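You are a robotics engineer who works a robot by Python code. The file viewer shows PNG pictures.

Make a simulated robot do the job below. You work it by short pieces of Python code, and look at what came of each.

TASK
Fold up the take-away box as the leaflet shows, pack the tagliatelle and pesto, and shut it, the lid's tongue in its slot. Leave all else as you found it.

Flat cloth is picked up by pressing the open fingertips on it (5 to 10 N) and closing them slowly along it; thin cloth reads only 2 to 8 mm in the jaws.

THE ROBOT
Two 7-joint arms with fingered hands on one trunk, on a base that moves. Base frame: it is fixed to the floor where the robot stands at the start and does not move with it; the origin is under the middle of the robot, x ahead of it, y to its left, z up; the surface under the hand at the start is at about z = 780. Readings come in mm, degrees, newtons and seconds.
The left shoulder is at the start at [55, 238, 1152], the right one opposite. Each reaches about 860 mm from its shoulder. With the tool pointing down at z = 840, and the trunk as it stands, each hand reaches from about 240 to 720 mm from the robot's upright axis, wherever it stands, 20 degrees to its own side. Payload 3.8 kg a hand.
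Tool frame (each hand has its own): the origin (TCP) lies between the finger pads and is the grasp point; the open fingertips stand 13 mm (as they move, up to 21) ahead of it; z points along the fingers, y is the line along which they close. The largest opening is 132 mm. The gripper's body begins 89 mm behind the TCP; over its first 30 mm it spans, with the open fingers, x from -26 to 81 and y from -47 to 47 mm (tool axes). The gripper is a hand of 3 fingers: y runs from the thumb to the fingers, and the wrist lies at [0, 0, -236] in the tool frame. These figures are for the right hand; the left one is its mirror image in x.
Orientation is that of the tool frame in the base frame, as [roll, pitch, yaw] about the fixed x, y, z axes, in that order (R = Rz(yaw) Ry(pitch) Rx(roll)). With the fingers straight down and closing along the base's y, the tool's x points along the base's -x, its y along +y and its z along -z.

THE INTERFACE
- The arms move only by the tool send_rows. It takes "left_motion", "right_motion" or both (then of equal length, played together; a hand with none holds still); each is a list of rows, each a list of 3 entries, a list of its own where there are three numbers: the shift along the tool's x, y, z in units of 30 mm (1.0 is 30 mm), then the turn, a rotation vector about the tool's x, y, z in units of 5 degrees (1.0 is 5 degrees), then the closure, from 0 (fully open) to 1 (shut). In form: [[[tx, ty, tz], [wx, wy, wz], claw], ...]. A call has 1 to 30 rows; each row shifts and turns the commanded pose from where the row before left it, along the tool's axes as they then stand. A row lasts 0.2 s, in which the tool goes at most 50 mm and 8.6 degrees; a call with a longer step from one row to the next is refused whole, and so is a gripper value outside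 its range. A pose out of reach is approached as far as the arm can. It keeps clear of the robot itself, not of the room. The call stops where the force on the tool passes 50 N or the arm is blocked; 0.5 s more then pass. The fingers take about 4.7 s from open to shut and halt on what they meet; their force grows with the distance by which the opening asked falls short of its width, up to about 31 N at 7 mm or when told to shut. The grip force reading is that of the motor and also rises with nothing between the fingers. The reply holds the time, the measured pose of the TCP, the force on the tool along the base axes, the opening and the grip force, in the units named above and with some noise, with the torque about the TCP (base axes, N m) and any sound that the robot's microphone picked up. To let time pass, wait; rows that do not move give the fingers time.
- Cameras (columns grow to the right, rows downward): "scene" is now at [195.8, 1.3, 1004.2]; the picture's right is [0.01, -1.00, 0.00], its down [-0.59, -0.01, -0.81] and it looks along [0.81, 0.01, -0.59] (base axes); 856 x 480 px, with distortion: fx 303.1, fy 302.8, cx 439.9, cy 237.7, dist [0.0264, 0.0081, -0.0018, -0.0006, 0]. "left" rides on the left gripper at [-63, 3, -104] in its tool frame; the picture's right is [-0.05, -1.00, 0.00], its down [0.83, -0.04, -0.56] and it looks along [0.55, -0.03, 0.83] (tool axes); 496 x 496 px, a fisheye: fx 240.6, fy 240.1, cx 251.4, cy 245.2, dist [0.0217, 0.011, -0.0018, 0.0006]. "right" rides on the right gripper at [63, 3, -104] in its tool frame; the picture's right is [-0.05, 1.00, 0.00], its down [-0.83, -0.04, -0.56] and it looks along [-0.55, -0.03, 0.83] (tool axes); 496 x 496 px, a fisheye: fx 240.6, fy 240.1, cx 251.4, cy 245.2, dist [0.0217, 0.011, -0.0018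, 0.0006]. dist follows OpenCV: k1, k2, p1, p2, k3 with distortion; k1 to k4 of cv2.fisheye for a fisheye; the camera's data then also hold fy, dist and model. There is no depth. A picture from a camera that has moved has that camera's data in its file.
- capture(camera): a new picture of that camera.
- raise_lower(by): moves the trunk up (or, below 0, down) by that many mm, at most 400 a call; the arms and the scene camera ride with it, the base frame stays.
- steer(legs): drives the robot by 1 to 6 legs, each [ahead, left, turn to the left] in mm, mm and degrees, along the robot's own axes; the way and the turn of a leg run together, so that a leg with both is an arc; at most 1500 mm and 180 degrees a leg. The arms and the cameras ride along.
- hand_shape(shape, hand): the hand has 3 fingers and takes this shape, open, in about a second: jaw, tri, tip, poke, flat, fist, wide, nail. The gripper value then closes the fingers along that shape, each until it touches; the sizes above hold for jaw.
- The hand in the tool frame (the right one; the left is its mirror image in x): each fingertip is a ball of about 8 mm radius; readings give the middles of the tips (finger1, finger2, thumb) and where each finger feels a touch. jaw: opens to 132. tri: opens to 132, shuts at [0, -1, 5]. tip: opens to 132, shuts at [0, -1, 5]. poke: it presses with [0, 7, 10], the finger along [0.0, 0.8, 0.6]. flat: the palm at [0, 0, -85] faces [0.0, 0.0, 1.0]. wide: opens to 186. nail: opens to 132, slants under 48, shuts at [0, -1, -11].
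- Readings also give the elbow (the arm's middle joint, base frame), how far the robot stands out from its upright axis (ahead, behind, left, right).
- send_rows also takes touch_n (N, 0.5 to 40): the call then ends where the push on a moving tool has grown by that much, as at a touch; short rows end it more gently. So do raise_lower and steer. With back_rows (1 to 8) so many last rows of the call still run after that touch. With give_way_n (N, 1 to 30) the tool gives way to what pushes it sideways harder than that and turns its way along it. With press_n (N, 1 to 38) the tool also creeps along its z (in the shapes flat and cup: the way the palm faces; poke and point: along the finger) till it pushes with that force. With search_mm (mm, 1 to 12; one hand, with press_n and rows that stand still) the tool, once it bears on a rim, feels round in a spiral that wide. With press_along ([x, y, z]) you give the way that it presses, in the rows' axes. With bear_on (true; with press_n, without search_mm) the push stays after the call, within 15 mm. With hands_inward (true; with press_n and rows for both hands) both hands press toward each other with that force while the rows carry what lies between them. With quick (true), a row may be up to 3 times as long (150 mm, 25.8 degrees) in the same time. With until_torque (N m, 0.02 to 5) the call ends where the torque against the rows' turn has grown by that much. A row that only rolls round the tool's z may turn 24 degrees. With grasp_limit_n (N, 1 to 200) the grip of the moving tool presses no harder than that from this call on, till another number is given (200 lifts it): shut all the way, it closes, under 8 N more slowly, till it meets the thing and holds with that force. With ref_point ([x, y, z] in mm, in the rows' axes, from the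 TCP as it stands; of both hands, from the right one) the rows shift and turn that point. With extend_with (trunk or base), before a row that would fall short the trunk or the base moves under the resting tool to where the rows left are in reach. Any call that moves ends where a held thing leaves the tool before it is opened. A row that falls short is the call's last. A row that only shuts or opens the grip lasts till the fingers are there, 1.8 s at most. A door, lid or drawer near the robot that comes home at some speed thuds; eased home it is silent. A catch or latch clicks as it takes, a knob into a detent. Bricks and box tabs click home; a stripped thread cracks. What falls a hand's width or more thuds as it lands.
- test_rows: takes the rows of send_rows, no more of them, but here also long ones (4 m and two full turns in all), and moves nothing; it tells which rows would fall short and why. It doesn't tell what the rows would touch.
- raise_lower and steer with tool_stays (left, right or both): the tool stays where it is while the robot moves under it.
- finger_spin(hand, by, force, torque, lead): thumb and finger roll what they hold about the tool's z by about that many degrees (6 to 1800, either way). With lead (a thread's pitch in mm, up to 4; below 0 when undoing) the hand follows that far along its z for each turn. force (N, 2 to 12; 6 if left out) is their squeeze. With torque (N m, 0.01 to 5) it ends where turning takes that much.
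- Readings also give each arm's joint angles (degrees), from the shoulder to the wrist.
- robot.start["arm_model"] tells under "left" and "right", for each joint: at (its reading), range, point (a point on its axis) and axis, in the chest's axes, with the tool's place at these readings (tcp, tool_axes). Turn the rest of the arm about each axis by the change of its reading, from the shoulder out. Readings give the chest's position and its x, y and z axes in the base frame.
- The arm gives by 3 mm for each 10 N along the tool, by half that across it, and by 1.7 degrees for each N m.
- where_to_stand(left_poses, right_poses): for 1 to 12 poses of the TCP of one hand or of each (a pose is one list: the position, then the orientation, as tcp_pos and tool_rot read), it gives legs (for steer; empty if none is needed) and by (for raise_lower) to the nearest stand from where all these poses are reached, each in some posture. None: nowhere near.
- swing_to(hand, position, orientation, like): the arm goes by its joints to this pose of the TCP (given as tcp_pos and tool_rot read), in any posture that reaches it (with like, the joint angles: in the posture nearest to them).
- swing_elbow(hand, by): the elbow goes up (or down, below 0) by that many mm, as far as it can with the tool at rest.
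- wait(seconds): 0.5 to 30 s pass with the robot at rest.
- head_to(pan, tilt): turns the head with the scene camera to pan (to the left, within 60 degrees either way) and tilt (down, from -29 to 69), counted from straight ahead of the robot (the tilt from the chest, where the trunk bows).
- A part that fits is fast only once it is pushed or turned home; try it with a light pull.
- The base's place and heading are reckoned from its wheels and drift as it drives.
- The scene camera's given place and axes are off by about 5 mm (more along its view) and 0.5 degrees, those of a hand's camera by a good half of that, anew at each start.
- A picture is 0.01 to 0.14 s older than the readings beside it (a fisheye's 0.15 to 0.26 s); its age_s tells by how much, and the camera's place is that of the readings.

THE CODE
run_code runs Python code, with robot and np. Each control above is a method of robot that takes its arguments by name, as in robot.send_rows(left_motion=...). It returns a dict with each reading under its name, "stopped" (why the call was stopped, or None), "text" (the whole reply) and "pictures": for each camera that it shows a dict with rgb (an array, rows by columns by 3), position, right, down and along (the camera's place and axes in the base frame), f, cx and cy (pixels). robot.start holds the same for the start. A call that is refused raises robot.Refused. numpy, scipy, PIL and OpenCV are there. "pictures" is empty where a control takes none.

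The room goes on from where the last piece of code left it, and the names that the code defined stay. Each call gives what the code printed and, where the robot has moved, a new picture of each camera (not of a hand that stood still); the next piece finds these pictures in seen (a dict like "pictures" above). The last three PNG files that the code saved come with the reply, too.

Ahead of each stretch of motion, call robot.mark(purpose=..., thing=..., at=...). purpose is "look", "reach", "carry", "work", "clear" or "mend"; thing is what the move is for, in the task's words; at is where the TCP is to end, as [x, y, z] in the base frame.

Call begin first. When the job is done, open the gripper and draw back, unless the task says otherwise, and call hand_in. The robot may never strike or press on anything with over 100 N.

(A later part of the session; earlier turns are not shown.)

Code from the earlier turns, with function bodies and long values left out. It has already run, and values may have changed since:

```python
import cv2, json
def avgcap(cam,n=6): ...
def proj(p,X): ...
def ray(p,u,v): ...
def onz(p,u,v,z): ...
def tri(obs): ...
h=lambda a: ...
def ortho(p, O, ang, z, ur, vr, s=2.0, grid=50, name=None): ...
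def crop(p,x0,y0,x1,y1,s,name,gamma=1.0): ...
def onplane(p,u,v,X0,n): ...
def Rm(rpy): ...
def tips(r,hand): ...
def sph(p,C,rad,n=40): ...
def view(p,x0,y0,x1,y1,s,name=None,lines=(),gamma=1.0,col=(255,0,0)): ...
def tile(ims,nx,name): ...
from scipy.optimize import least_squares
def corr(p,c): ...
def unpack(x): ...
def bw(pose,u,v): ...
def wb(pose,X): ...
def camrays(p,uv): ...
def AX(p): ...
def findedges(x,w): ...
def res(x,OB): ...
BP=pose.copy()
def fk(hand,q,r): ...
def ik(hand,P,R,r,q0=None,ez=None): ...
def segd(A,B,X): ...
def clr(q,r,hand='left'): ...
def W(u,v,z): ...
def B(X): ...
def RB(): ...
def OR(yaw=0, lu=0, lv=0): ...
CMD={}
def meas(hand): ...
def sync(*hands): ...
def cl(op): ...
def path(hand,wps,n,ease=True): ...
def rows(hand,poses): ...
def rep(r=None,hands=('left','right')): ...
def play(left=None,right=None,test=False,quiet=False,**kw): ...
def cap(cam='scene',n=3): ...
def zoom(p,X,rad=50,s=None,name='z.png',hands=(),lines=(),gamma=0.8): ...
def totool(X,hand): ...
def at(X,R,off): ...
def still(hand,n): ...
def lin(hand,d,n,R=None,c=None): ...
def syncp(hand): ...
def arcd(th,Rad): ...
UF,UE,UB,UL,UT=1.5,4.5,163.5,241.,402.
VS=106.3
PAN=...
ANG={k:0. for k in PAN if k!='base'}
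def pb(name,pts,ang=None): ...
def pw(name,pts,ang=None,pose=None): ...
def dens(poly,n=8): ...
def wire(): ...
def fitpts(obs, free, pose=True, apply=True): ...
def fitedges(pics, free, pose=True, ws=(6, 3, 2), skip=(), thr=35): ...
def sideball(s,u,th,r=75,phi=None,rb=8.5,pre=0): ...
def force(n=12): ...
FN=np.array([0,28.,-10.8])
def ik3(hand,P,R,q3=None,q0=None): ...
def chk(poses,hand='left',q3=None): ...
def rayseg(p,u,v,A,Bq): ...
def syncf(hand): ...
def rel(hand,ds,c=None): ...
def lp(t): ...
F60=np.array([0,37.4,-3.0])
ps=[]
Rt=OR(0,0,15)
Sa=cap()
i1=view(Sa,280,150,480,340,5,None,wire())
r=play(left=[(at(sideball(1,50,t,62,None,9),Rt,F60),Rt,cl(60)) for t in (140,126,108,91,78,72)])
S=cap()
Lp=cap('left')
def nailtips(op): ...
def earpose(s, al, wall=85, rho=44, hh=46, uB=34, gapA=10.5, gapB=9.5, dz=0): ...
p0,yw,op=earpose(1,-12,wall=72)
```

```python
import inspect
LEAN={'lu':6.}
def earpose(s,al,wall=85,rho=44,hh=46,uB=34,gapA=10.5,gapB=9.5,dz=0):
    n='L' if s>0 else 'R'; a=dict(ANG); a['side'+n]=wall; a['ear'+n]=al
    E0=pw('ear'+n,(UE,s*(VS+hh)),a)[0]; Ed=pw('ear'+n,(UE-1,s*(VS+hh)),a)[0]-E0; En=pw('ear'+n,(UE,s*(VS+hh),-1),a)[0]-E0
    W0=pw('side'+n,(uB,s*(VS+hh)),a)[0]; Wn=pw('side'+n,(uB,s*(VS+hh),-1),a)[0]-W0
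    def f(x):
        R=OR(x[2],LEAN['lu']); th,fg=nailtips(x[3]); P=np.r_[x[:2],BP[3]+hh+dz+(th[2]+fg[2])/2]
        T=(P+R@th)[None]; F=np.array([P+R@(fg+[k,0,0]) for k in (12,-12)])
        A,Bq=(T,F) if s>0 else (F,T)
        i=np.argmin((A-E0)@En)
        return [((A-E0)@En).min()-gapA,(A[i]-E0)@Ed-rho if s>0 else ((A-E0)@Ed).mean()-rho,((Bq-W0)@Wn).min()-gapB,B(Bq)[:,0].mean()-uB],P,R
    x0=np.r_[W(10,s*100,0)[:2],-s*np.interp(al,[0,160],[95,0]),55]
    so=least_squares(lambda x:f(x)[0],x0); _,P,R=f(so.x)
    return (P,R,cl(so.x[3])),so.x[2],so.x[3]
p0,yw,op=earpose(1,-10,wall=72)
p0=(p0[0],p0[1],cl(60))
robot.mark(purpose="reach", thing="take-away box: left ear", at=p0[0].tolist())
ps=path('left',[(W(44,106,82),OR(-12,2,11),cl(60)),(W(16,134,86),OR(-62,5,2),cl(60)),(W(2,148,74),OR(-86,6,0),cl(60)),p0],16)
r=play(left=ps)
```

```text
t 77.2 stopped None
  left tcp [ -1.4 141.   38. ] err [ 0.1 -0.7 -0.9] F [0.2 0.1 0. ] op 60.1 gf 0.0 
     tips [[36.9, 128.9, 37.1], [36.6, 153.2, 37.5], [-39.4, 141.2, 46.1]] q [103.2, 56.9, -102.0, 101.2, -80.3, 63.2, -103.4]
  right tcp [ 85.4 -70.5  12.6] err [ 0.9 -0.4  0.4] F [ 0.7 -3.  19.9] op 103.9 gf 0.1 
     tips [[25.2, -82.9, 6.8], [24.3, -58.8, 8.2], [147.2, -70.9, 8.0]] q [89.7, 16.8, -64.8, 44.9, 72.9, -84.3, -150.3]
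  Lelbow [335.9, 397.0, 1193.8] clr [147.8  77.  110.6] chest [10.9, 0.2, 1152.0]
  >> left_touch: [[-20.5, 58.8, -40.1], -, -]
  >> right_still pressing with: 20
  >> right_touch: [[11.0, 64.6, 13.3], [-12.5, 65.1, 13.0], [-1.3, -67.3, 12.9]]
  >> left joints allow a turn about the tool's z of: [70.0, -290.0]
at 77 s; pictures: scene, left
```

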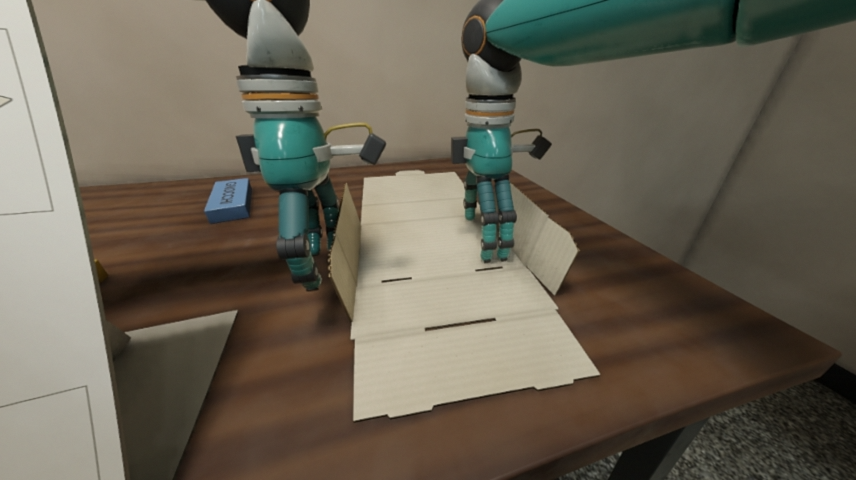

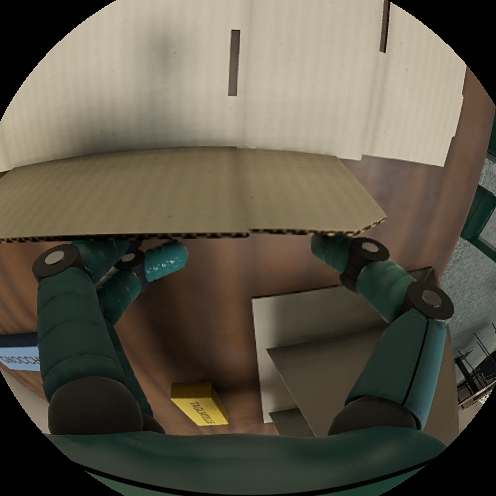

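```python
LA=cap('left')
robot.mark(purpose="work", thing="take-away box: fold the left ear in", at=earpose(1,158)[0][0].tolist())
ps=[earpose(1,al,wall=w)[0] for al,w in ((-4,76),(4,80),(16,83),(30,85),(44,85),(58,85),(72,85),(85,85),(95,85),(100,85))]
ps=[(p[0],p[1],min(p[2],cl(60)) if i<3 else p[2]) for i,p in enumerate(ps)]
r=play(left=ps)
S=cap(); Lp=cap('left'); ANG['sideL']=85; ANG['earL']=100
tile([view(S,280,150,480,340,5,None,wire()),view(Lp,0,0,496,496,2,None,wire())],2,'a.png'); crop(LA,0,280,300,440,6,'b.png',0.7);
```

```text
t 79.8 stopped None
  left tcp [18.9 97.7 38.1] err [1.6 1.8 1.4] F [1.1 5.8 5.1] op 50.8 gf 0.1 
     tips [[46.0, 120.5, 43.7], [25.6, 132.2, 46.1], [1.4, 62.3, 51.3]] q [107.1, 48.6, -105.3, 91.5, -74.2, 62.3, -44.7]
  right tcp [ 84.2 -69.   12.5] err [-0.2  1.1  0.3] F [ 2.  -2.5 19.1] op 104.8 gf 0.0 
     tips [[24.0, -81.7, 7.0], [24.3, -57.5, 8.1], [144.7, -69.1, 7.5]] q [90.0, 16.9, -64.6, 45.1, 72.9, -84.6, -150.4]
  Lelbow [359.6, 347.2, 1195.9] clr [149.3  93.8 155. ] chest [9.1, -0.0, 1149.5]
  >> left_touch: [-, -, [-2.1, -51.6, -9.7]]
  >> right_still pressing with: 20
  >> right_touch: [[11.4, 65.9, 13.3], [-11.7, 63.9, 12.9], [0.3, -66.9, 13.8]]
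  >> left joints allow a turn about the tool's z of: [130.0, -240.0]
at 80 s; pictures: scene, left, a.png, b.png
```

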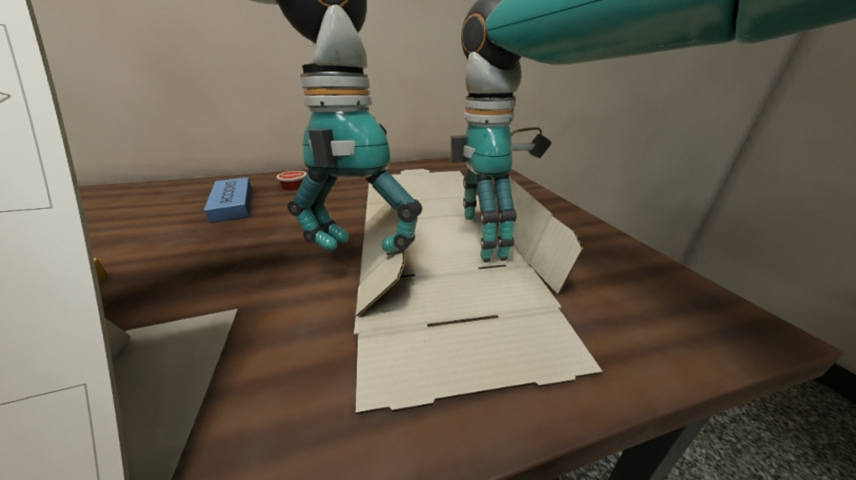

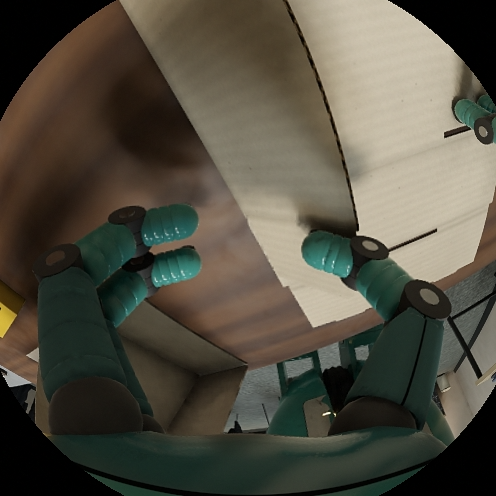

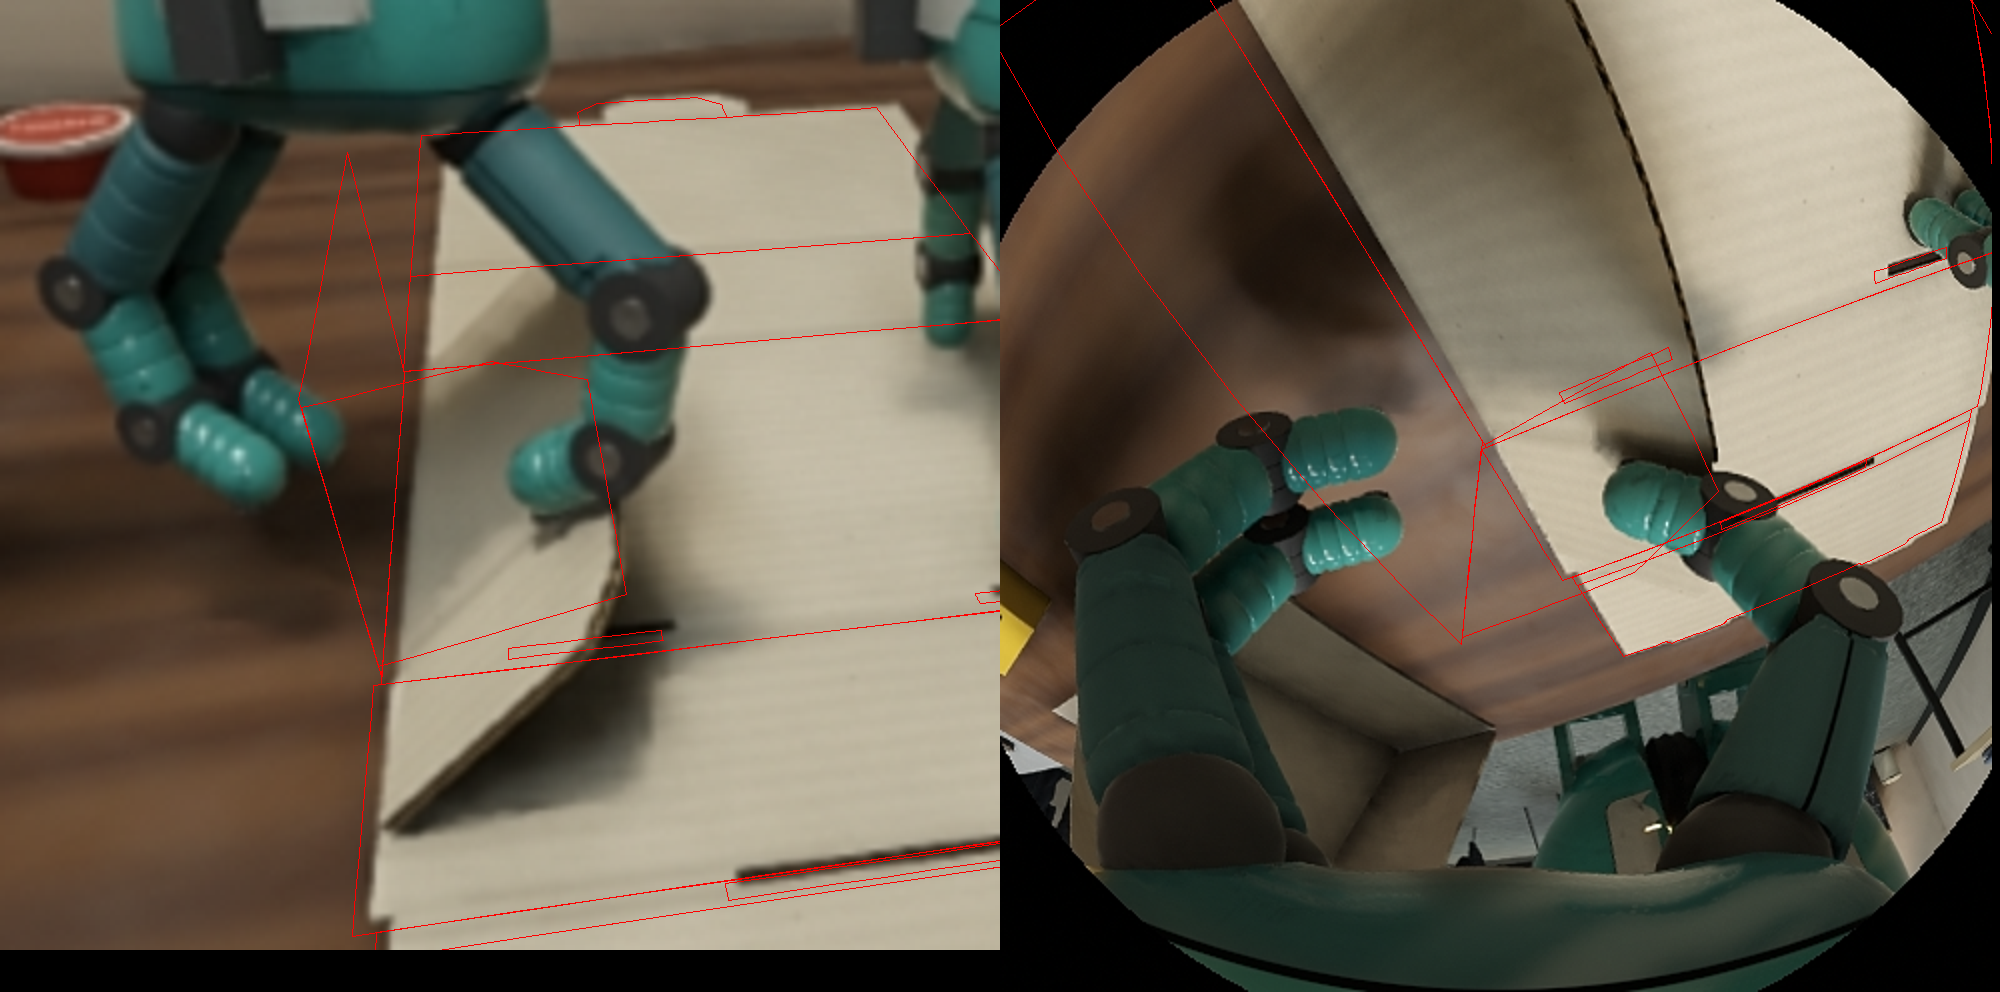

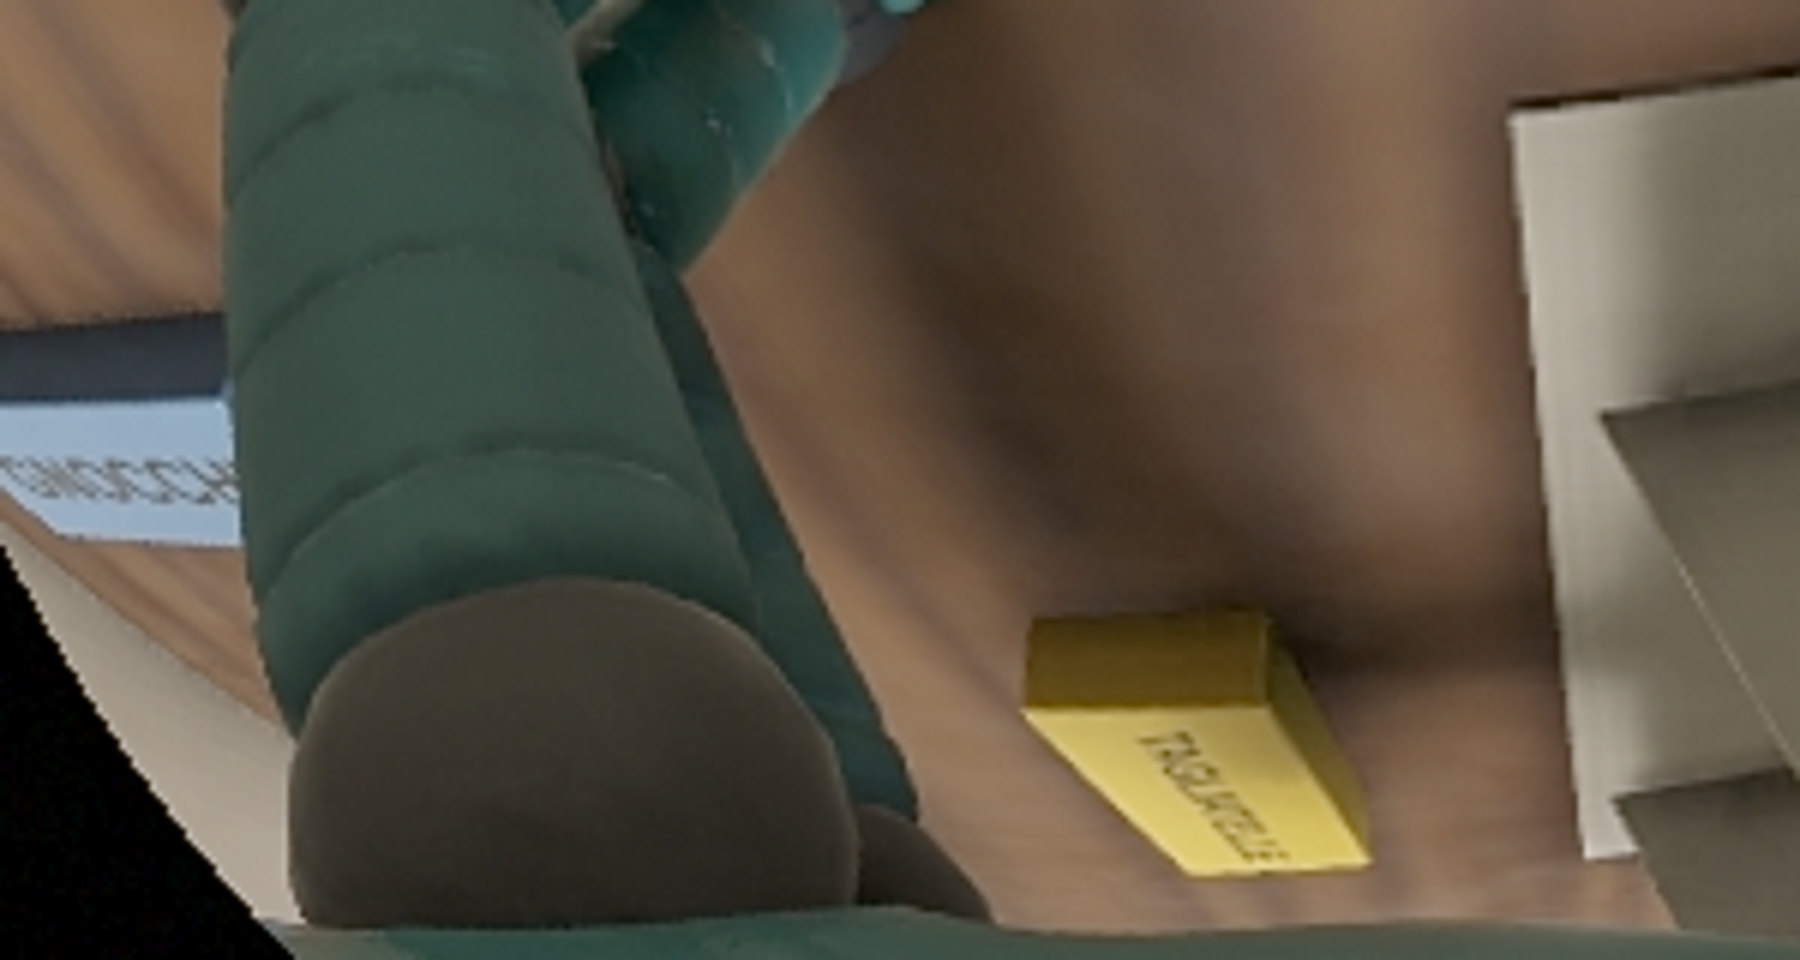

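```python
ANG['sideL']=138; ANG['earL']=-4
fitedges([S,Lp],['sideR','earR'],skip=('sideL','earL'),ws=(8,4,2))
def digits(op,shape='nail'):
    th,f=nailtips(op)
    if shape!='nail': th=np.array([0,-(op/2+8.7),4.5]); f=np.array([0,op/2+8,5.])
    sl=np.radians(np.interp(op,[48,60,74,132],[69,45,20,0]) if shape=='nail' else np.interp(op,[0,60,132],[25,20,0]))
    out=[]
    for tip,sg,x in ((f,1,12),(f,1,-12),(th,-1,0)):
        dip=tip+[0,sg*22*np.sin(sl),-22*np.cos(sl)]; base=np.array([0,sg*28,-92.])
        d=dip-base; L=np.linalg.norm(d); l1,l2=53,33.5; a=min((l1*l1-l2*l2+L*L)/(2*L),l1); hh=np.sqrt(max(l1*l1-a*a,0))
        pip=base+d/L*a+sg*hh*np.array([0,d[2],-d[1]])/L
        pts=np.r_[np.linspace(tip,dip,4),np.linspace(dip,pip,6)[1:],np.linspace(pip,base,8)[1:]]+[x,0,0]
        rad=np.r_[np.linspace(8,9,4),np.linspace(9,10.5,6)[1:],np.full(7,10.5)]+(0.5 if sg<0 else -0.3)
        out.append((pts,rad))
    return out
def pandist(name,X,ang=None):
    O_=pw(name,(0,0),ang)[0]; Eu=pw(name,(1,0),ang)[0]-O_; Ev=pw(name,(0,1),ang)[0]-O_; En=np.cross(Eu,Ev)
    L=(X-O_)@np.array([Eu,Ev,En]).T; poly=np.array(PAN[name][3],np.float32)
    d2=np.array([max(-cv2.pointPolygonTest(poly,(float(a),float(b)),True),0) for a,b in L[:,:2]])
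    return np.hypot(d2,L[:,2]+1.1)-1.1
def gaps(pose,names,ang=None,shape='nail'):
    P,R,c=pose; out={}
    for nm in names:
        o=[]
        for pts,rad in digits(132*(1-c),shape):
            d=pandist(nm,P+pts@R.T,ang)-rad; o.append('%.0f@%d'%(d.min(),d.argmin()))
        out[nm]=o
    return out
print(digits(40)[0][0][[0,3,8]],digits(60)[0][0][[0,3,8]])
a=dict(ANG); a.update(sideL=85,earL=16); print('old',gaps(earpose(1,16,wall=85)[0],['sideL','earL'],a))
def earpose(s,al,wall=78,rho=46,hh=28,uB=34,gapA=10.5,gapB=9.5,lu=6,lo=0):
    n='L' if s>0 else 'R'; a=dict(ANG); a['side'+n]=wall; a['ear'+n]=al
    E0=pw('ear'+n,(UE,s*(VS+hh)),a)[0]; Ed=pw('ear'+n,(UE-1,s*(VS+hh)),a)[0]-E0; En=pw('ear'+n,(UE,s*(VS+hh),-1),a)[0]-E0; Eh=pw('ear'+n,(UE,s*(VS+hh+1)),a)[0]-E0
    W0=pw('side'+n,(uB,s*(VS+hh)),a)[0]; Wn=pw('side'+n,(uB,s*(VS+hh),-1),a)[0]-W0
    def f(x):
        R=OR(x[3],lu,s*lo); th,fg=nailtips(x[4]); P=x[:3]
        T=(P+R@th)[None]; F=np.array([P+R@(fg+[k,0,0]) for k in (12,-12)])
        A,Bq=(T,F) if s>0 else (F,T)
        return [((A-E0)@En).min()-gapA,((A-E0)@Ed).mean()-rho,((A-E0)@Eh).mean(),((Bq-W0)@Wn).min()-gapB,B(Bq)[:,0].mean()-uB],P.copy(),R
    x0=np.r_[W(10,s*100,30),-s*np.interp(al,[0,160],[95,0]),55]
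    so=least_squares(lambda x:f(x)[0],x0); _,P,R=f(so.x)
    return (P,R,cl(so.x[4])),so.x[3],so.x[4],a
def earplan(s,al,lu=8):
    I=lambda xs,ys:float(np.interp(al,xs,ys))
    return earpose(s,al,wall=I([0,30,100,140],[75,78,79,83]),hh=I([60,110],[28,36]),gapB=I([0,60,100,120],[17,17,13,10]),lo=I([0,70],[19,0]),lu=lu*I([40,120],[1,.5]))
for al in (-10,0,15,30,45,60,75,90,110,130,145,158):
    p,yw,op,a=earplan(1,al); print(al,B(p[0]),round(yw),round(op),gaps(p,['sideL','earL'],a))
chk([earplan(1,al)[0] for al in (-10,15,45,90,158)])
```

```text
pose [496.04, 24.12, 14.55, 783.1] {'sideR': 78.2, 'earR': -9.3} n [152, 55] med 0.18 {'sideR': 16, 'earR': 17}
[[ 12.   28.  -10.8]
 [ 12.   48.5 -18.7]
 [ 12.   60.4 -50. ]] [[ 12.   37.5  -3.2]
 [ 12.   53.1 -18.8]
 [ 12.   61.7 -51.1]]
old {'sideL': ['22@0', '-0@0', '36@0'], 'earL': ['32@0', '25@0', '-3@3']}
-10 [ -2.5 133.2  10.4] -83 58 {'sideL': ['31@0', '7@0', '36@14'], 'earL': ['39@0', '26@0', '-5@5']}
0 [ -3.4 130.2  13.5] -77 63 {'sideL': ['30@0', '7@0', '35@13'], 'earL': ['39@0', '27@0', '-4@5']}
15 [ -3.7 124.6  18.7] -70 67 {'sideL': ['29@0', '7@0', '33@13'], 'earL': ['37@0', '29@0', '-4@6']}
30 [ -2.4 118.4  23.2] -62 70 {'sideL': ['28@0', '7@0', '34@13'], 'earL': ['36@0', '30@0', '-5@6']}
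45 [  0.2 112.9  27.3] -54 71 {'sideL': ['25@11', '6@10', '38@0'], 'earL': ['34@0', '32@0', '-5@6']}
60 [  3.9 108.1  31.2] -46 70 {'sideL': ['23@10', '7@9', '38@0'], 'earL': ['31@0', '33@0', '-4@6']}
75 [  8.7 104.1  35.1] -39 67 {'sideL': ['20@0', '6@0', '39@0'], 'earL': ['28@0', '34@0', '-0@0']}
90 [ 14.  101.2  35.4] -31 61 {'sideL': ['16@0', '4@0', '39@0'], 'earL': ['24@0', '34@0', '-0@0']}
110 [21.7 98.6 32.1] -21 50 {'sideL': ['10@0', '2@0', '38@0'], 'earL': ['19@0', '34@0', '-0@0']}
130 [29.3 97.5 29.4] -9 37 {'sideL': ['3@0', '0@0', '33@0'], 'earL': ['14@0', '30@0', '-0@0']}
145 [34.3 99.7 28.3] 3 28 {'sideL': ['0@0', '1@0', '26@0'], 'earL': ['11@0', '25@0', '-0@0']}
158 [ 37.6 104.7  27.6] 13 23 {'sideL': ['0@0', '6@0', '18@0'], 'earL': ['8@0', '22@0', '-0@0']}
[ -2.5 133.2  10.4] [  98.5   62.9 -105.3  100.4  -69.7   42.6 -113.6] 0.0 [ 313.3  428.9 1177.6] [132.4  68.1  96.7]
[ -3.7 124.6  18.7] [ 101.    60.2 -105.3   99.9  -71.8   46.9  -95.6] 0.0 [ 323.4  413.7 1184.5] [138.5  70.8  99.5]
[  0.2 112.9  27.3] [ 104.4   54.1 -105.3   96.2  -73.3   55.3  -74.6] 0.0 [ 342.   380.5 1191.5] [144.4  78.6 125.2]
[ 14.  101.2  35.4] [ 106.9   48.2 -105.3   91.2  -74.9   62.1  -48.1] 0.0 [ 355.9  347.6 1195.6] [148.   92.8 156.6]
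[ 37.6 104.7  27.6] [ 105.7   47.3 -105.3   86.7  -75.5   61.9   -6.9] 0.0 [ 357.6  344.8 1188. ] [141.3  94.1 166. ]
at 80 s; pictures: none, as the robot has not moved
```

```python
def earlow(s,al,psi,wall,rho=50,hh=15,gap=10.5,lo=0,lu=0,op=46,thumb=True):
    n='L' if s>0 else 'R'; a=dict(ANG); a['side'+n]=wall; a['ear'+n]=al
    X=pw('ear'+n,(UE-rho,s*(VS+hh),-gap),a)[0]
    yaw=(-90 if thumb else 90)-s*psi
    R=OR(yaw,lu,s*lo); th,fg=nailtips(op)
    if thumb: off=th
    else:
        En=pw('ear'+n,(UE,0,-1),a)[0]-pw('ear'+n,(UE,0,0),a)[0]
        off=min([fg+[12,0,0],fg-[12,0,0]],key=lambda o:(R@o)@En)
    return (at(X,R,off),R,cl(op)),a
def earL(al,s=1):
    I=lambda xs,ys:float(np.interp(al,xs,ys))
    return earlow(s,al,I([-8,0,15,30,60,100],[48,42,24,9,-4,-9]),I([-8,0,10,45,90,158],[74,76,82,81,75,68]),hh=I([0,90,158],[15,12,13]),lo=I([0,60],[9,0]),rho=I([0,90,158],[50,49,47]))
for al in (-8,0,8,15,30,45,60,75,90,110,130,145,158):
    p,a=earL(al); print(al,B(p[0]),B(p[0]+p[1]@nailtips(46)[0]),gaps(p,['sideL','earL','base','front'],a))
T46=nailtips(46)[0]
def tp(X,yaw,lu=0,lv=0,op=46): R=OR(yaw,lu,lv); return (at(W(*X),R,nailtips(op)[0]),R,cl(op))
wp=[tp((-14,84,62),-40,6),tp((-30,108,68),-60,6),tp((-42,137,70),-85,6),tp((-44,147,92),-105,3,3),tp((-44,148,90),-136,0,8),tp((-44,144,60),-138,0,9),earL(-8)[0]]
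psA=path('left',wp,22)
a=dict(ANG); a.update(sideL=74,earL=-2)
for p in psA: print(B(p[0]),gaps(p,['sideL','earL'],a))
chk(psA[::3]+[earL(al)[0] for al in (30,90,158)]); play(left=psA,test=True)
```

```text
-8 [-21.8 101.4   1.8] [-43.6 127.1   9.6] {'sideL': ['14@0', '32@0', '37@15'], 'earL': ['14@0', '31@0', '-0@0'], 'base': ['7@0', '13@0', '41@0'], 'front': ['8@0', '10@0', '12@0']}
0 [-21.3  96.8   3.8] [-45.5 120.1  12. ] {'sideL': ['15@0', '34@0', '38@15'], 'earL': ['16@0', '33@0', '-0@0'], 'base': ['9@0', '13@0', '41@0'], 'front': ['10@0', '11@0', '8@0']}
8 [-18.9  93.2   4.7] [-46.4 112.1  14. ] {'sideL': ['13@0', '33@0', '39@15'], 'earL': ['15@0', '32@0', '-0@0'], 'base': ['9@0', '11@0', '41@0'], 'front': ['12@0', '11@0', '6@0']}
15 [-16.6  91.1   4.6] [-46.4 105.6  14.7] {'sideL': ['10@0', '32@0', '39@15'], 'earL': ['13@0', '31@0', '-0@0'], 'base': ['8@0', '10@0', '41@0'], 'front': ['14@0', '11@0', '6@0']}
30 [-11.6  86.8   4.8] [-43.8  92.8  16.2] {'sideL': ['6@0', '30@0', '41@15'], 'earL': ['13@0', '31@0', '-0@0'], 'base': ['7@0', '9@0', '39@0'], 'front': ['16@0', '15@0', '8@0']}
45 [-5.4 79.3  5.9] [-37.9  81.2  17.6] {'sideL': ['11@0', '34@0', '42@0'], 'earL': ['20@0', '36@0', '-0@0'], 'base': ['9@0', '10@0', '34@0'], 'front': ['21@0', '21@0', '9@0']}
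60 [ 3.2 74.3  8.1] [-29.3  72.   19.9] {'sideL': ['13@3', '36@3', '42@0'], 'earL': ['28@0', '41@0', '-0@0'], 'base': ['11@0', '11@0', '28@0'], 'front': ['29@0', '30@0', '11@0']}
75 [14.  68.8 10.5] [-18.4  65.5  22.3] {'sideL': ['18@3', '41@3', '42@0'], 'earL': ['37@0', '45@0', '-0@0'], 'base': ['14@0', '14@0', '21@0'], 'front': ['39@0', '41@0', '14@0']}
90 [26.2 66.5 12.5] [-6.  62.1 24.3] {'sideL': ['20@3', '43@3', '42@0'], 'earL': ['43@0', '46@0', '-0@0'], 'base': ['16@0', '16@0', '17@0'], 'front': ['50@0', '53@0', '16@0']}
110 [43.3 68.1 14.4] [11.2 63.  26.2] {'sideL': ['19@3', '41@3', '41@0'], 'earL': ['44@15', '43@0', '-0@0'], 'base': ['17@0', '17@0', '18@0'], 'front': ['66@0', '70@0', '19@0']}
130 [59.3 74.5 14.3] [27.2 69.4 26.1] {'sideL': ['13@3', '36@3', '35@0'], 'earL': ['42@15', '40@0', '-0@0'], 'base': ['17@0', '17@0', '18@0'], 'front': ['81@0', '85@0', '24@2']}
145 [69.4 82.4 12.8] [37.3 77.3 24.6] {'sideL': ['6@3', '28@3', '27@0'], 'earL': ['40@0', '40@0', '-0@0'], 'base': ['16@0', '16@0', '16@0'], 'front': ['91@0', '94@0', '26@3']}
158 [76.3 90.9 10.5] [44.1 85.8 22.3] {'sideL': ['-2@3', '20@3', '19@0'], 'earL': ['39@0', '40@0', '-0@0'], 'base': ['14@0', '14@0', '14@0'], 'front': ['97@0', '101@0', '28@3']}
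[ 11.  101.9  39.2] {'sideL': ['6@0', '-5@0', '40@0'], 'earL': ['11@0', '25@0', '39@0']}
[  8.7 104.7  43.8] {'sideL': ['6@0', '-6@0', '38@0'], 'earL': ['11@0', '24@0', '36@0']}
[  5.3 109.2  48.3] {'sideL': ['7@0', '-7@0', '34@0'], 'earL': ['12@0', '22@0', '30@0']}
[  2.2 114.2  50.6] {'sideL': ['10@0', '-7@0', '31@0'], 'earL': ['14@0', '21@0', '24@0']}
[ -0.7 119.4  52.3] {'sideL': ['13@0', '-5@0', '30@0'], 'earL': ['17@0', '19@0', '17@0']}
[ -3.2 124.3  53.3] {'sideL': ['15@0', '-5@0', '29@0'], 'earL': ['19@0', '17@0', '10@0']}
[ -5.7 129.4  53.8] {'sideL': ['18@0', '-3@0', '30@0'], 'earL': ['21@0', '16@0', '2@0']}
[ -8.1 134.6  54.1] {'sideL': ['20@0', '-2@0', '33@0'], 'earL': ['23@0', '14@0', '-6@0']}
[-10.  138.5  54.4] {'sideL': ['21@0', '-2@0', '36@0'], 'earL': ['24@0', '11@0', '-5@0']}
[-11.2 139.9  55.2] {'sideL': ['17@4', '-6@3', '38@0'], 'earL': ['22@0', '9@0', '0@0']}
[-11.9 139.6  62.6] {'sideL': ['12@3', '-7@0', '40@0'], 'earL': ['19@0', '6@0', '6@0']}
[-12.5 138.9  73.3] {'sideL': ['12@1', '3@0', '44@0'], 'earL': ['18@0', '10@0', '15@0']}
[-13.3 137.9  79.1] {'sideL': ['12@0', '11@0', '46@0'], 'earL': ['19@0', '15@0', '20@0']}
[-14.6 136.2  80. ] {'sideL': ['11@0', '15@0', '47@0'], 'earL': ['17@0', '17@0', '22@0']}
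[-16.5 133.5  80.7] {'sideL': ['10@0', '19@0', '48@0'], 'earL': ['16@0', '21@0', '22@0']}
[-18.5 130.1  81.2] {'sideL': ['12@0', '24@0', '48@0'], 'earL': ['16@0', '25@0', '22@0']}
[-20.3 126.3  81.5] {'sideL': ['16@0', '30@0', '47@0'], 'earL': ['18@0', '30@0', '21@0']}
[-21.6 122.5  80.3] {'sideL': ['19@0', '35@0', '45@0'], 'earL': ['20@0', '34@0', '18@0']}
[-22.3 118.1  51.3] {'sideL': ['11@0', '30@0', '42@0'], 'earL': ['11@0', '28@0', '7@0']}
[-22.4 111.1  26.2] {'sideL': ['11@0', '30@0', '43@0'], 'earL': ['11@0', '27@0', '8@0']}
[-22.  104.9   9.9] {'sideL': ['12@0', '31@0', '41@15'], 'earL': ['13@0', '29@0', '6@0']}
[-21.8 101.4   1.8] {'sideL': ['14@0', '32@0', '37@15'], 'earL': ['14@0', '30@0', '5@0']}
[ 11.  101.9  39.2] [ 107.3   48.6 -105.3   91.8  -74.2   62.3  -46.4] 0.0 [ 355.   349.1 1198.2] [150.4  94.5 154.9]
[  2.2 114.2  50.6] [ 108.4   51.7 -105.3   96.1  -74.7   62.7  -62.5] 0.0 [ 348.1  362.7 1208. ] [159.   95.9 139.3]
[ -5.7 129.4  53.8] [ 108.4   54.7 -105.3   99.8  -76.    62.6  -81.1] 0.0 [ 340.6  377.5 1211.8] [162.5  91.  122.3]
[-11.2 139.9  55.2] [ 108.3   56.9 -105.3  102.5  -77.2   62.3  -99.9] 0.0 [ 334.7  388.2 1213.9] [164.4  86.4 109.8]
[-13.3 137.9  79.1] [ 111.1   60.5 -105.3  107.7  -78.8   60.1 -116.3] 0.0 [ 323.4  401.1 1231.5] [180.   94.6  96. ]
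[-18.5 130.1  81.2] [ 111.4   61.8 -105.3  111.3  -82.3   56.8 -131.9] 0.0 [ 319.2  406.9 1233.8] [182.3  88.9  87.8]
[-22.3 118.1  51.3] [ 107.2   60.2 -105.3  111.4  -87.9   51.7 -142.5] 0.0 [ 324.8  405.4 1213.2] [164.1  62.3  82.1]
[-21.8 101.4   1.8] [ 101.5   54.2 -105.3  106.2  -93.    49.  -140.2] 0.0 [ 340.6  385.5 1177.3] [131.6  36.7  97.9]
[-11.6  86.8   4.8] [ 103.6   48.9 -105.3  100.7  -89.4   53.9 -102.1] 0.0 [ 353.9  356.3 1179.1] [133.3  55.4 130.8]
[26.2 66.5 12.5] [ 105.6   41.7 -105.3   87.3  -81.9   59.6  -93.1] 0.0 [ 367.1  316.3 1178.7] [133.   83.9 181.1]
[76.3 90.9 10.5] [ 103.9   42.5 -105.3   77.5  -77.6   60.5 -103.6] 0.0 [ 365.7  322.9 1170.7] [125.6  92.  192.2]
every row is in reach
left fingertips at the last pose, as now bent (base frame): [[470.0, 91.0, 797.0], [483.0, 110.0, 796.0], [416.0, 141.0, 792.0]]
at 80 s; pictures: scene
```

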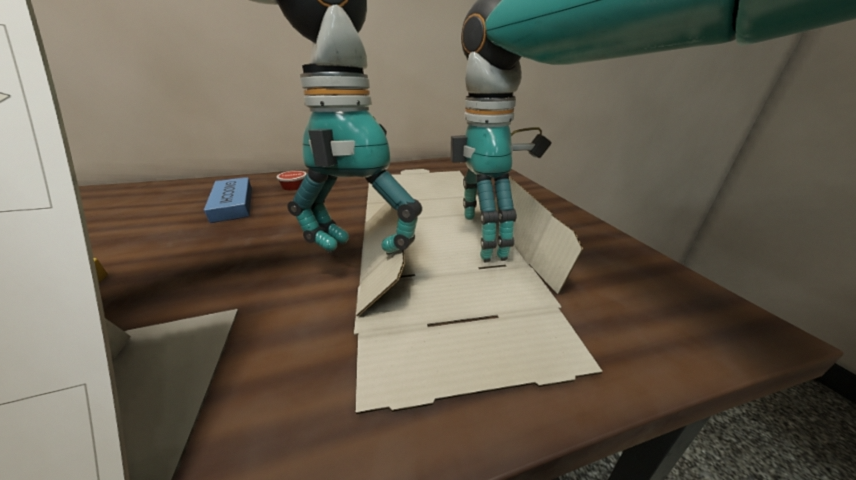

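```python
def earL(al,s=1):
    I=lambda xs,ys:float(np.interp(al,xs,ys))
    return earlow(s,al,I([-8,0,15,30,60,100,158],[45,38,22,9,-4,-9,-14]),I([-8,0,10,45,90,158],[74,76,82,81,75,66]),hh=I([-8,0,15,60,100,158],[21,18,16,13,15,17]),lu=6,rho=I([0,90,158],[50,49,47]))
for al in (-8,0,8,15,30,45,60,75,90,110,130,145,158):
    p,a=earL(al); print(al,B(p[0]),B(p[0]+p[1]@nailtips(46)[0]),gaps(p,['sideL','earL','base','front'],a))
wp=[tp((-12,84,62),-36,6),tp((-27,110,70),-54,6),tp((-42,142,76),-80,6),tp((-44,147,100),-105,6),tp((-44,146,96),-133,6),tp((-44,142,64),-135,6),earL(-8)[0]]
psA=path('left',wp,22)
a=dict(ANG); a.update(sideL=74,earL=-2)
for p in psA[7:]: print(B(p[0]),gaps(p,['sideL','earL'],a))
chk(psA[12::3]+[earL(al)[0] for al in (10,30,90,158)])
```

```text
-8 [-21.9 105.8   1.3] [-43.6 128.8  15.4] {'sideL': ['8@0', '27@0', '31@15'], 'earL': ['9@0', '26@0', '-0@0'], 'base': ['1@0', '5@1', '43@0'], 'front': ['4@0', '3@0', '17@0']}
0 [-21.2 100.8   0.5] [-45.5 120.8  14.9] {'sideL': ['9@0', '28@0', '32@15'], 'earL': ['10@0', '28@0', '-1@11'], 'base': ['0@0', '3@0', '42@0'], 'front': ['5@0', '2@0', '11@0']}
8 [-19.5  96.4   1.5] [-46.4 112.4  16.2] {'sideL': ['8@0', '29@0', '33@15'], 'earL': ['11@0', '28@0', '-0@0'], 'base': ['1@0', '2@0', '42@0'], 'front': ['7@0', '2@0', '8@0']}
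15 [-17.6  93.7   1.3] [-46.4 105.8  16.2] {'sideL': ['6@0', '29@0', '34@15'], 'earL': ['11@0', '28@0', '-0@0'], 'base': ['1@0', '2@0', '41@0'], 'front': ['9@0', '3@0', '8@0']}
30 [-13.   87.9   2.1] [-43.8  93.   17.2] {'sideL': ['5@0', '28@0', '37@15'], 'earL': ['12@0', '30@0', '-0@0'], 'base': ['2@0', '2@0', '39@0'], 'front': ['13@0', '10@0', '9@0']}
45 [-6.8 79.8  3. ] [-37.9  81.3  18.1] {'sideL': ['10@0', '33@0', '41@15'], 'earL': ['19@0', '35@0', '-0@0'], 'base': ['3@0', '3@0', '34@0'], 'front': ['18@0', '17@0', '10@0']}
60 [ 1.8 74.3  4.8] [-29.3  72.   19.9] {'sideL': ['11@3', '34@3', '42@0'], 'earL': ['27@0', '40@0', '-0@0'], 'base': ['5@0', '5@0', '28@0'], 'front': ['25@0', '27@0', '11@0']}
75 [12.6 69.1  8.4] [-18.4  65.8  23.5] {'sideL': ['16@3', '39@3', '42@0'], 'earL': ['36@0', '44@0', '-0@0'], 'base': ['8@0', '8@0', '22@0'], 'front': ['36@0', '38@0', '15@0']}
90 [24.8 67.1 11.6] [-6.  62.7 26.7] {'sideL': ['17@3', '40@3', '42@0'], 'earL': ['43@0', '46@0', '-0@0'], 'base': ['12@0', '11@0', '19@0'], 'front': ['48@0', '51@0', '18@0']}
110 [41.8 69.7 14.4] [11.2 64.2 29.5] {'sideL': ['15@3', '37@3', '41@0'], 'earL': ['46@0', '43@0', '-0@0'], 'base': ['14@0', '14@0', '21@0'], 'front': ['65@0', '68@0', '23@0']}
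130 [57.7 77.7 15. ] [27.2 71.2 30.1] {'sideL': ['7@3', '29@3', '35@0'], 'earL': ['44@0', '41@0', '-0@0'], 'base': ['15@0', '15@0', '22@0'], 'front': ['79@0', '84@0', '30@1']}
145 [67.6 86.7 13.8] [37.3 79.5 28.9] {'sideL': ['-2@3', '20@3', '27@0'], 'earL': ['41@0', '39@0', '-0@0'], 'base': ['14@0', '13@0', '20@0'], 'front': ['88@0', '93@0', '33@3']}
158 [74.3 96.1 11.6] [44.1 88.2 26.7] {'sideL': ['-9@4', '10@3', '19@0'], 'earL': ['40@0', '39@0', '-0@0'], 'base': ['14@0', '11@0', '18@0'], 'front': ['94@0', '100@0', '34@3']}
[ -9.7 144.6  58.8] {'sideL': ['29@0', '7@0', '35@0'], 'earL': ['31@0', '17@0', '-2@0']}
[-11.2 147.4  60.2] {'sideL': ['29@0', '6@0', '38@0'], 'earL': ['31@0', '14@0', '5@0']}
[-11.6 147.2  63.7] {'sideL': ['25@0', '2@0', '41@0'], 'earL': ['29@0', '11@0', '9@0']}
[-12.1 145.3  71.3] {'sideL': ['21@0', '-0@0', '43@0'], 'earL': ['26@0', '10@0', '15@0']}
[-12.9 142.5  79.6] {'sideL': ['18@0', '7@0', '47@0'], 'earL': ['24@0', '13@0', '22@0']}
[-13.7 139.4  84.6] {'sideL': ['17@0', '13@0', '49@0'], 'earL': ['23@0', '17@0', '26@0']}
[-14.8 136.5  84.9] {'sideL': ['14@0', '16@0', '50@0'], 'earL': ['20@0', '18@0', '27@0']}
[-16.7 133.4  84.6] {'sideL': ['11@0', '20@0', '50@0'], 'earL': ['17@0', '21@0', '27@0']}
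[-18.8 130.   84. ] {'sideL': ['11@0', '23@0', '50@0'], 'earL': ['15@0', '24@0', '26@0']}
[-20.6 126.4  82.9] {'sideL': ['13@0', '28@0', '49@0'], 'earL': ['15@0', '28@0', '24@0']}
[-21.8 122.9  78.9] {'sideL': ['14@0', '31@0', '46@0'], 'earL': ['16@0', '31@0', '20@0']}
[-22.4 119.   50. ] {'sideL': ['9@0', '28@0', '41@0'], 'earL': ['9@0', '26@0', '4@0']}
[-22.5 113.3  25.5] {'sideL': ['7@0', '27@0', '42@0'], 'earL': ['8@0', '25@0', '6@0']}
[-22.1 108.5   9.3] {'sideL': ['8@0', '27@0', '36@15'], 'earL': ['8@0', '25@0', '5@0']}
[-21.9 105.8   1.3] {'sideL': ['8@0', '27@0', '31@15'], 'earL': ['9@0', '25@0', '2@12']}
[-13.7 139.4  84.6] [ 112.    58.4 -105.3  104.1  -74.1   64.4 -117.2] 0.0 [ 329.4  390.3 1233.2] [181.2 106.3 107.5]
[-18.8 130.   84. ] [ 112.3   57.  -105.3  104.2  -74.1   64.1 -134.7] 0.0 [ 333.2  383.3 1233.3] [181.2 106.7 112.4]
[-22.4 119.   50. ] [ 108.5   53.4 -105.3  102.2  -77.4   61.7 -145.6] 0.0 [ 343.8  371.4 1210.7] [161.4  84.9 121.8]
[-21.9 105.8   1.3] [ 103.    48.3 -105.3   97.2  -81.4   59.1 -144.8] 0.0 [ 355.1  354.  1175.3] [129.7  58.5 137.3]
[-19.   95.3   1.5] [ 103.4   46.5 -105.3   95.3  -80.3   59.2 -127.5] 0.0 [ 358.7  344.4 1174.5] [129.   62.7 147.7]
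[-13.   87.9   2.1] [ 103.7   45.1 -105.3   93.   -79.1   59.5 -110.3] 0.0 [ 361.3  336.8 1173.8] [128.4  67.1 156.8]
[24.8 67.1 11.6] [ 105.    40.5 -105.3   81.3  -72.9   62.  -101.6] 0.0 [ 368.7  310.7 1173.3] [127.9  87.5 193. ]
[74.3 96.1 11.6] [ 103.3   41.2 -105.3   71.3  -69.2   64.4 -106.8] 0.0 [ 367.2  317.6 1165.5] [120.8  96.6 205.7]
at 80 s; pictures: none, as the robot has not moved
```

```python
def earL(al,s=1):
    I=lambda xs,ys:float(np.interp(al,xs,ys))
    return earlow(s,al,I([-8,0,15,30,60,100,130,158],[45,38,22,9,-4,-8,-5,2]),I([-8,0,10,45,90,158],[74,76,82,81,75,66]),hh=I([-8,0,15,60,100,158],[23,20.5,18,14,15,17]),lu=6,rho=I([0,90,158],[50,49,47]))
chk([earL(-8)[0]]); chk([earL(-8)[0]],q3=-125)
robot.mark(purpose="mend", thing="take-away box: take the left ear again, low down", at=earL(-8)[0][0].tolist())
r=play(left=path('left',wp[:5],17))
S=cap(); Lp=cap('left'); ANG['sideL']=75; ANG['earL']=-2; fitedges([S,Lp],['sideL','earL','sideR','earR'])
tile([view(S,280,150,480,340,5,None,wire()),view(Lp,0,0,496,496,2,None,wire())],2,'a.png'); LB=Lp
chk([earL(-8)[0]])
```

```text
[-21.9 106.3   3.2] [ 103.2   48.5 -105.3   97.5  -81.2   59.2 -144.8] 0.0 [ 354.7  354.7 1176.7] [131.   59.4 136.5]
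[-21.9 106.3   3.2] [ 116.5   42.6 -125.    97.1  -66.6   44.9 -150. ] 0.0 [ 361.6  310.  1231.2] [179.9  80.4 136.5]
t 83.7 stopped None
  left tcp [-21.4 124.3  81.4] err [ 0.2  0.5 -0.4] F [-0.3 -0.  -0.6] op 47.5 gf 0.0 
     tips [[-6.2, 94.2, 91.0], [9.8, 111.7, 89.5], [-43.5, 146.6, 96.1]] q [105.9, 57.1, -96.9, 104.5, -78.8, 68.9, -143.1]
  right tcp [ 82.1 -63.2  12.7] err [-0.2  1.2  0.5] F [ 0.  -3.  20.2] op 105.3 gf 0.1 
     tips [[22.2, -76.9, 7.0], [22.0, -52.7, 8.1], [144.2, -62.2, 8.6]] q [89.8, 16.8, -64.7, 45.0, 72.8, -84.4, -150.4]
  Lelbow [336.4, 390.2, 1206.2] clr [158.8  99.8 116.5] chest [11.0, -0.1, 1149.7]
  >> right_still pressing with: 20
  >> right_touch: [[12.2, 65.2, 12.9], [-11.8, 64.6, 13.3], [0.0, -68.3, 12.7]]
  >> left joints allow a turn about the tool's z of: [30.0, -340.0]
pose [496.11, 24.44, 14.56, 783.1] {'sideL': 72.3, 'earL': 2.8, 'sideR': 78.0, 'earR': -9.4} n [152, 52] med 0.3 {'sideL': 19, 'earL': 26, 'sideR': 16, 'earR': 17}
[-21.9 106.3   3.2] [  97.1   49.7  -96.9   98.   -86.2   65.  -143.7] 0.0 [ 351.2  368.3 1152.2] [108.4  51.6 136.3]
at 84 s; pictures: scene, left, a.png
```

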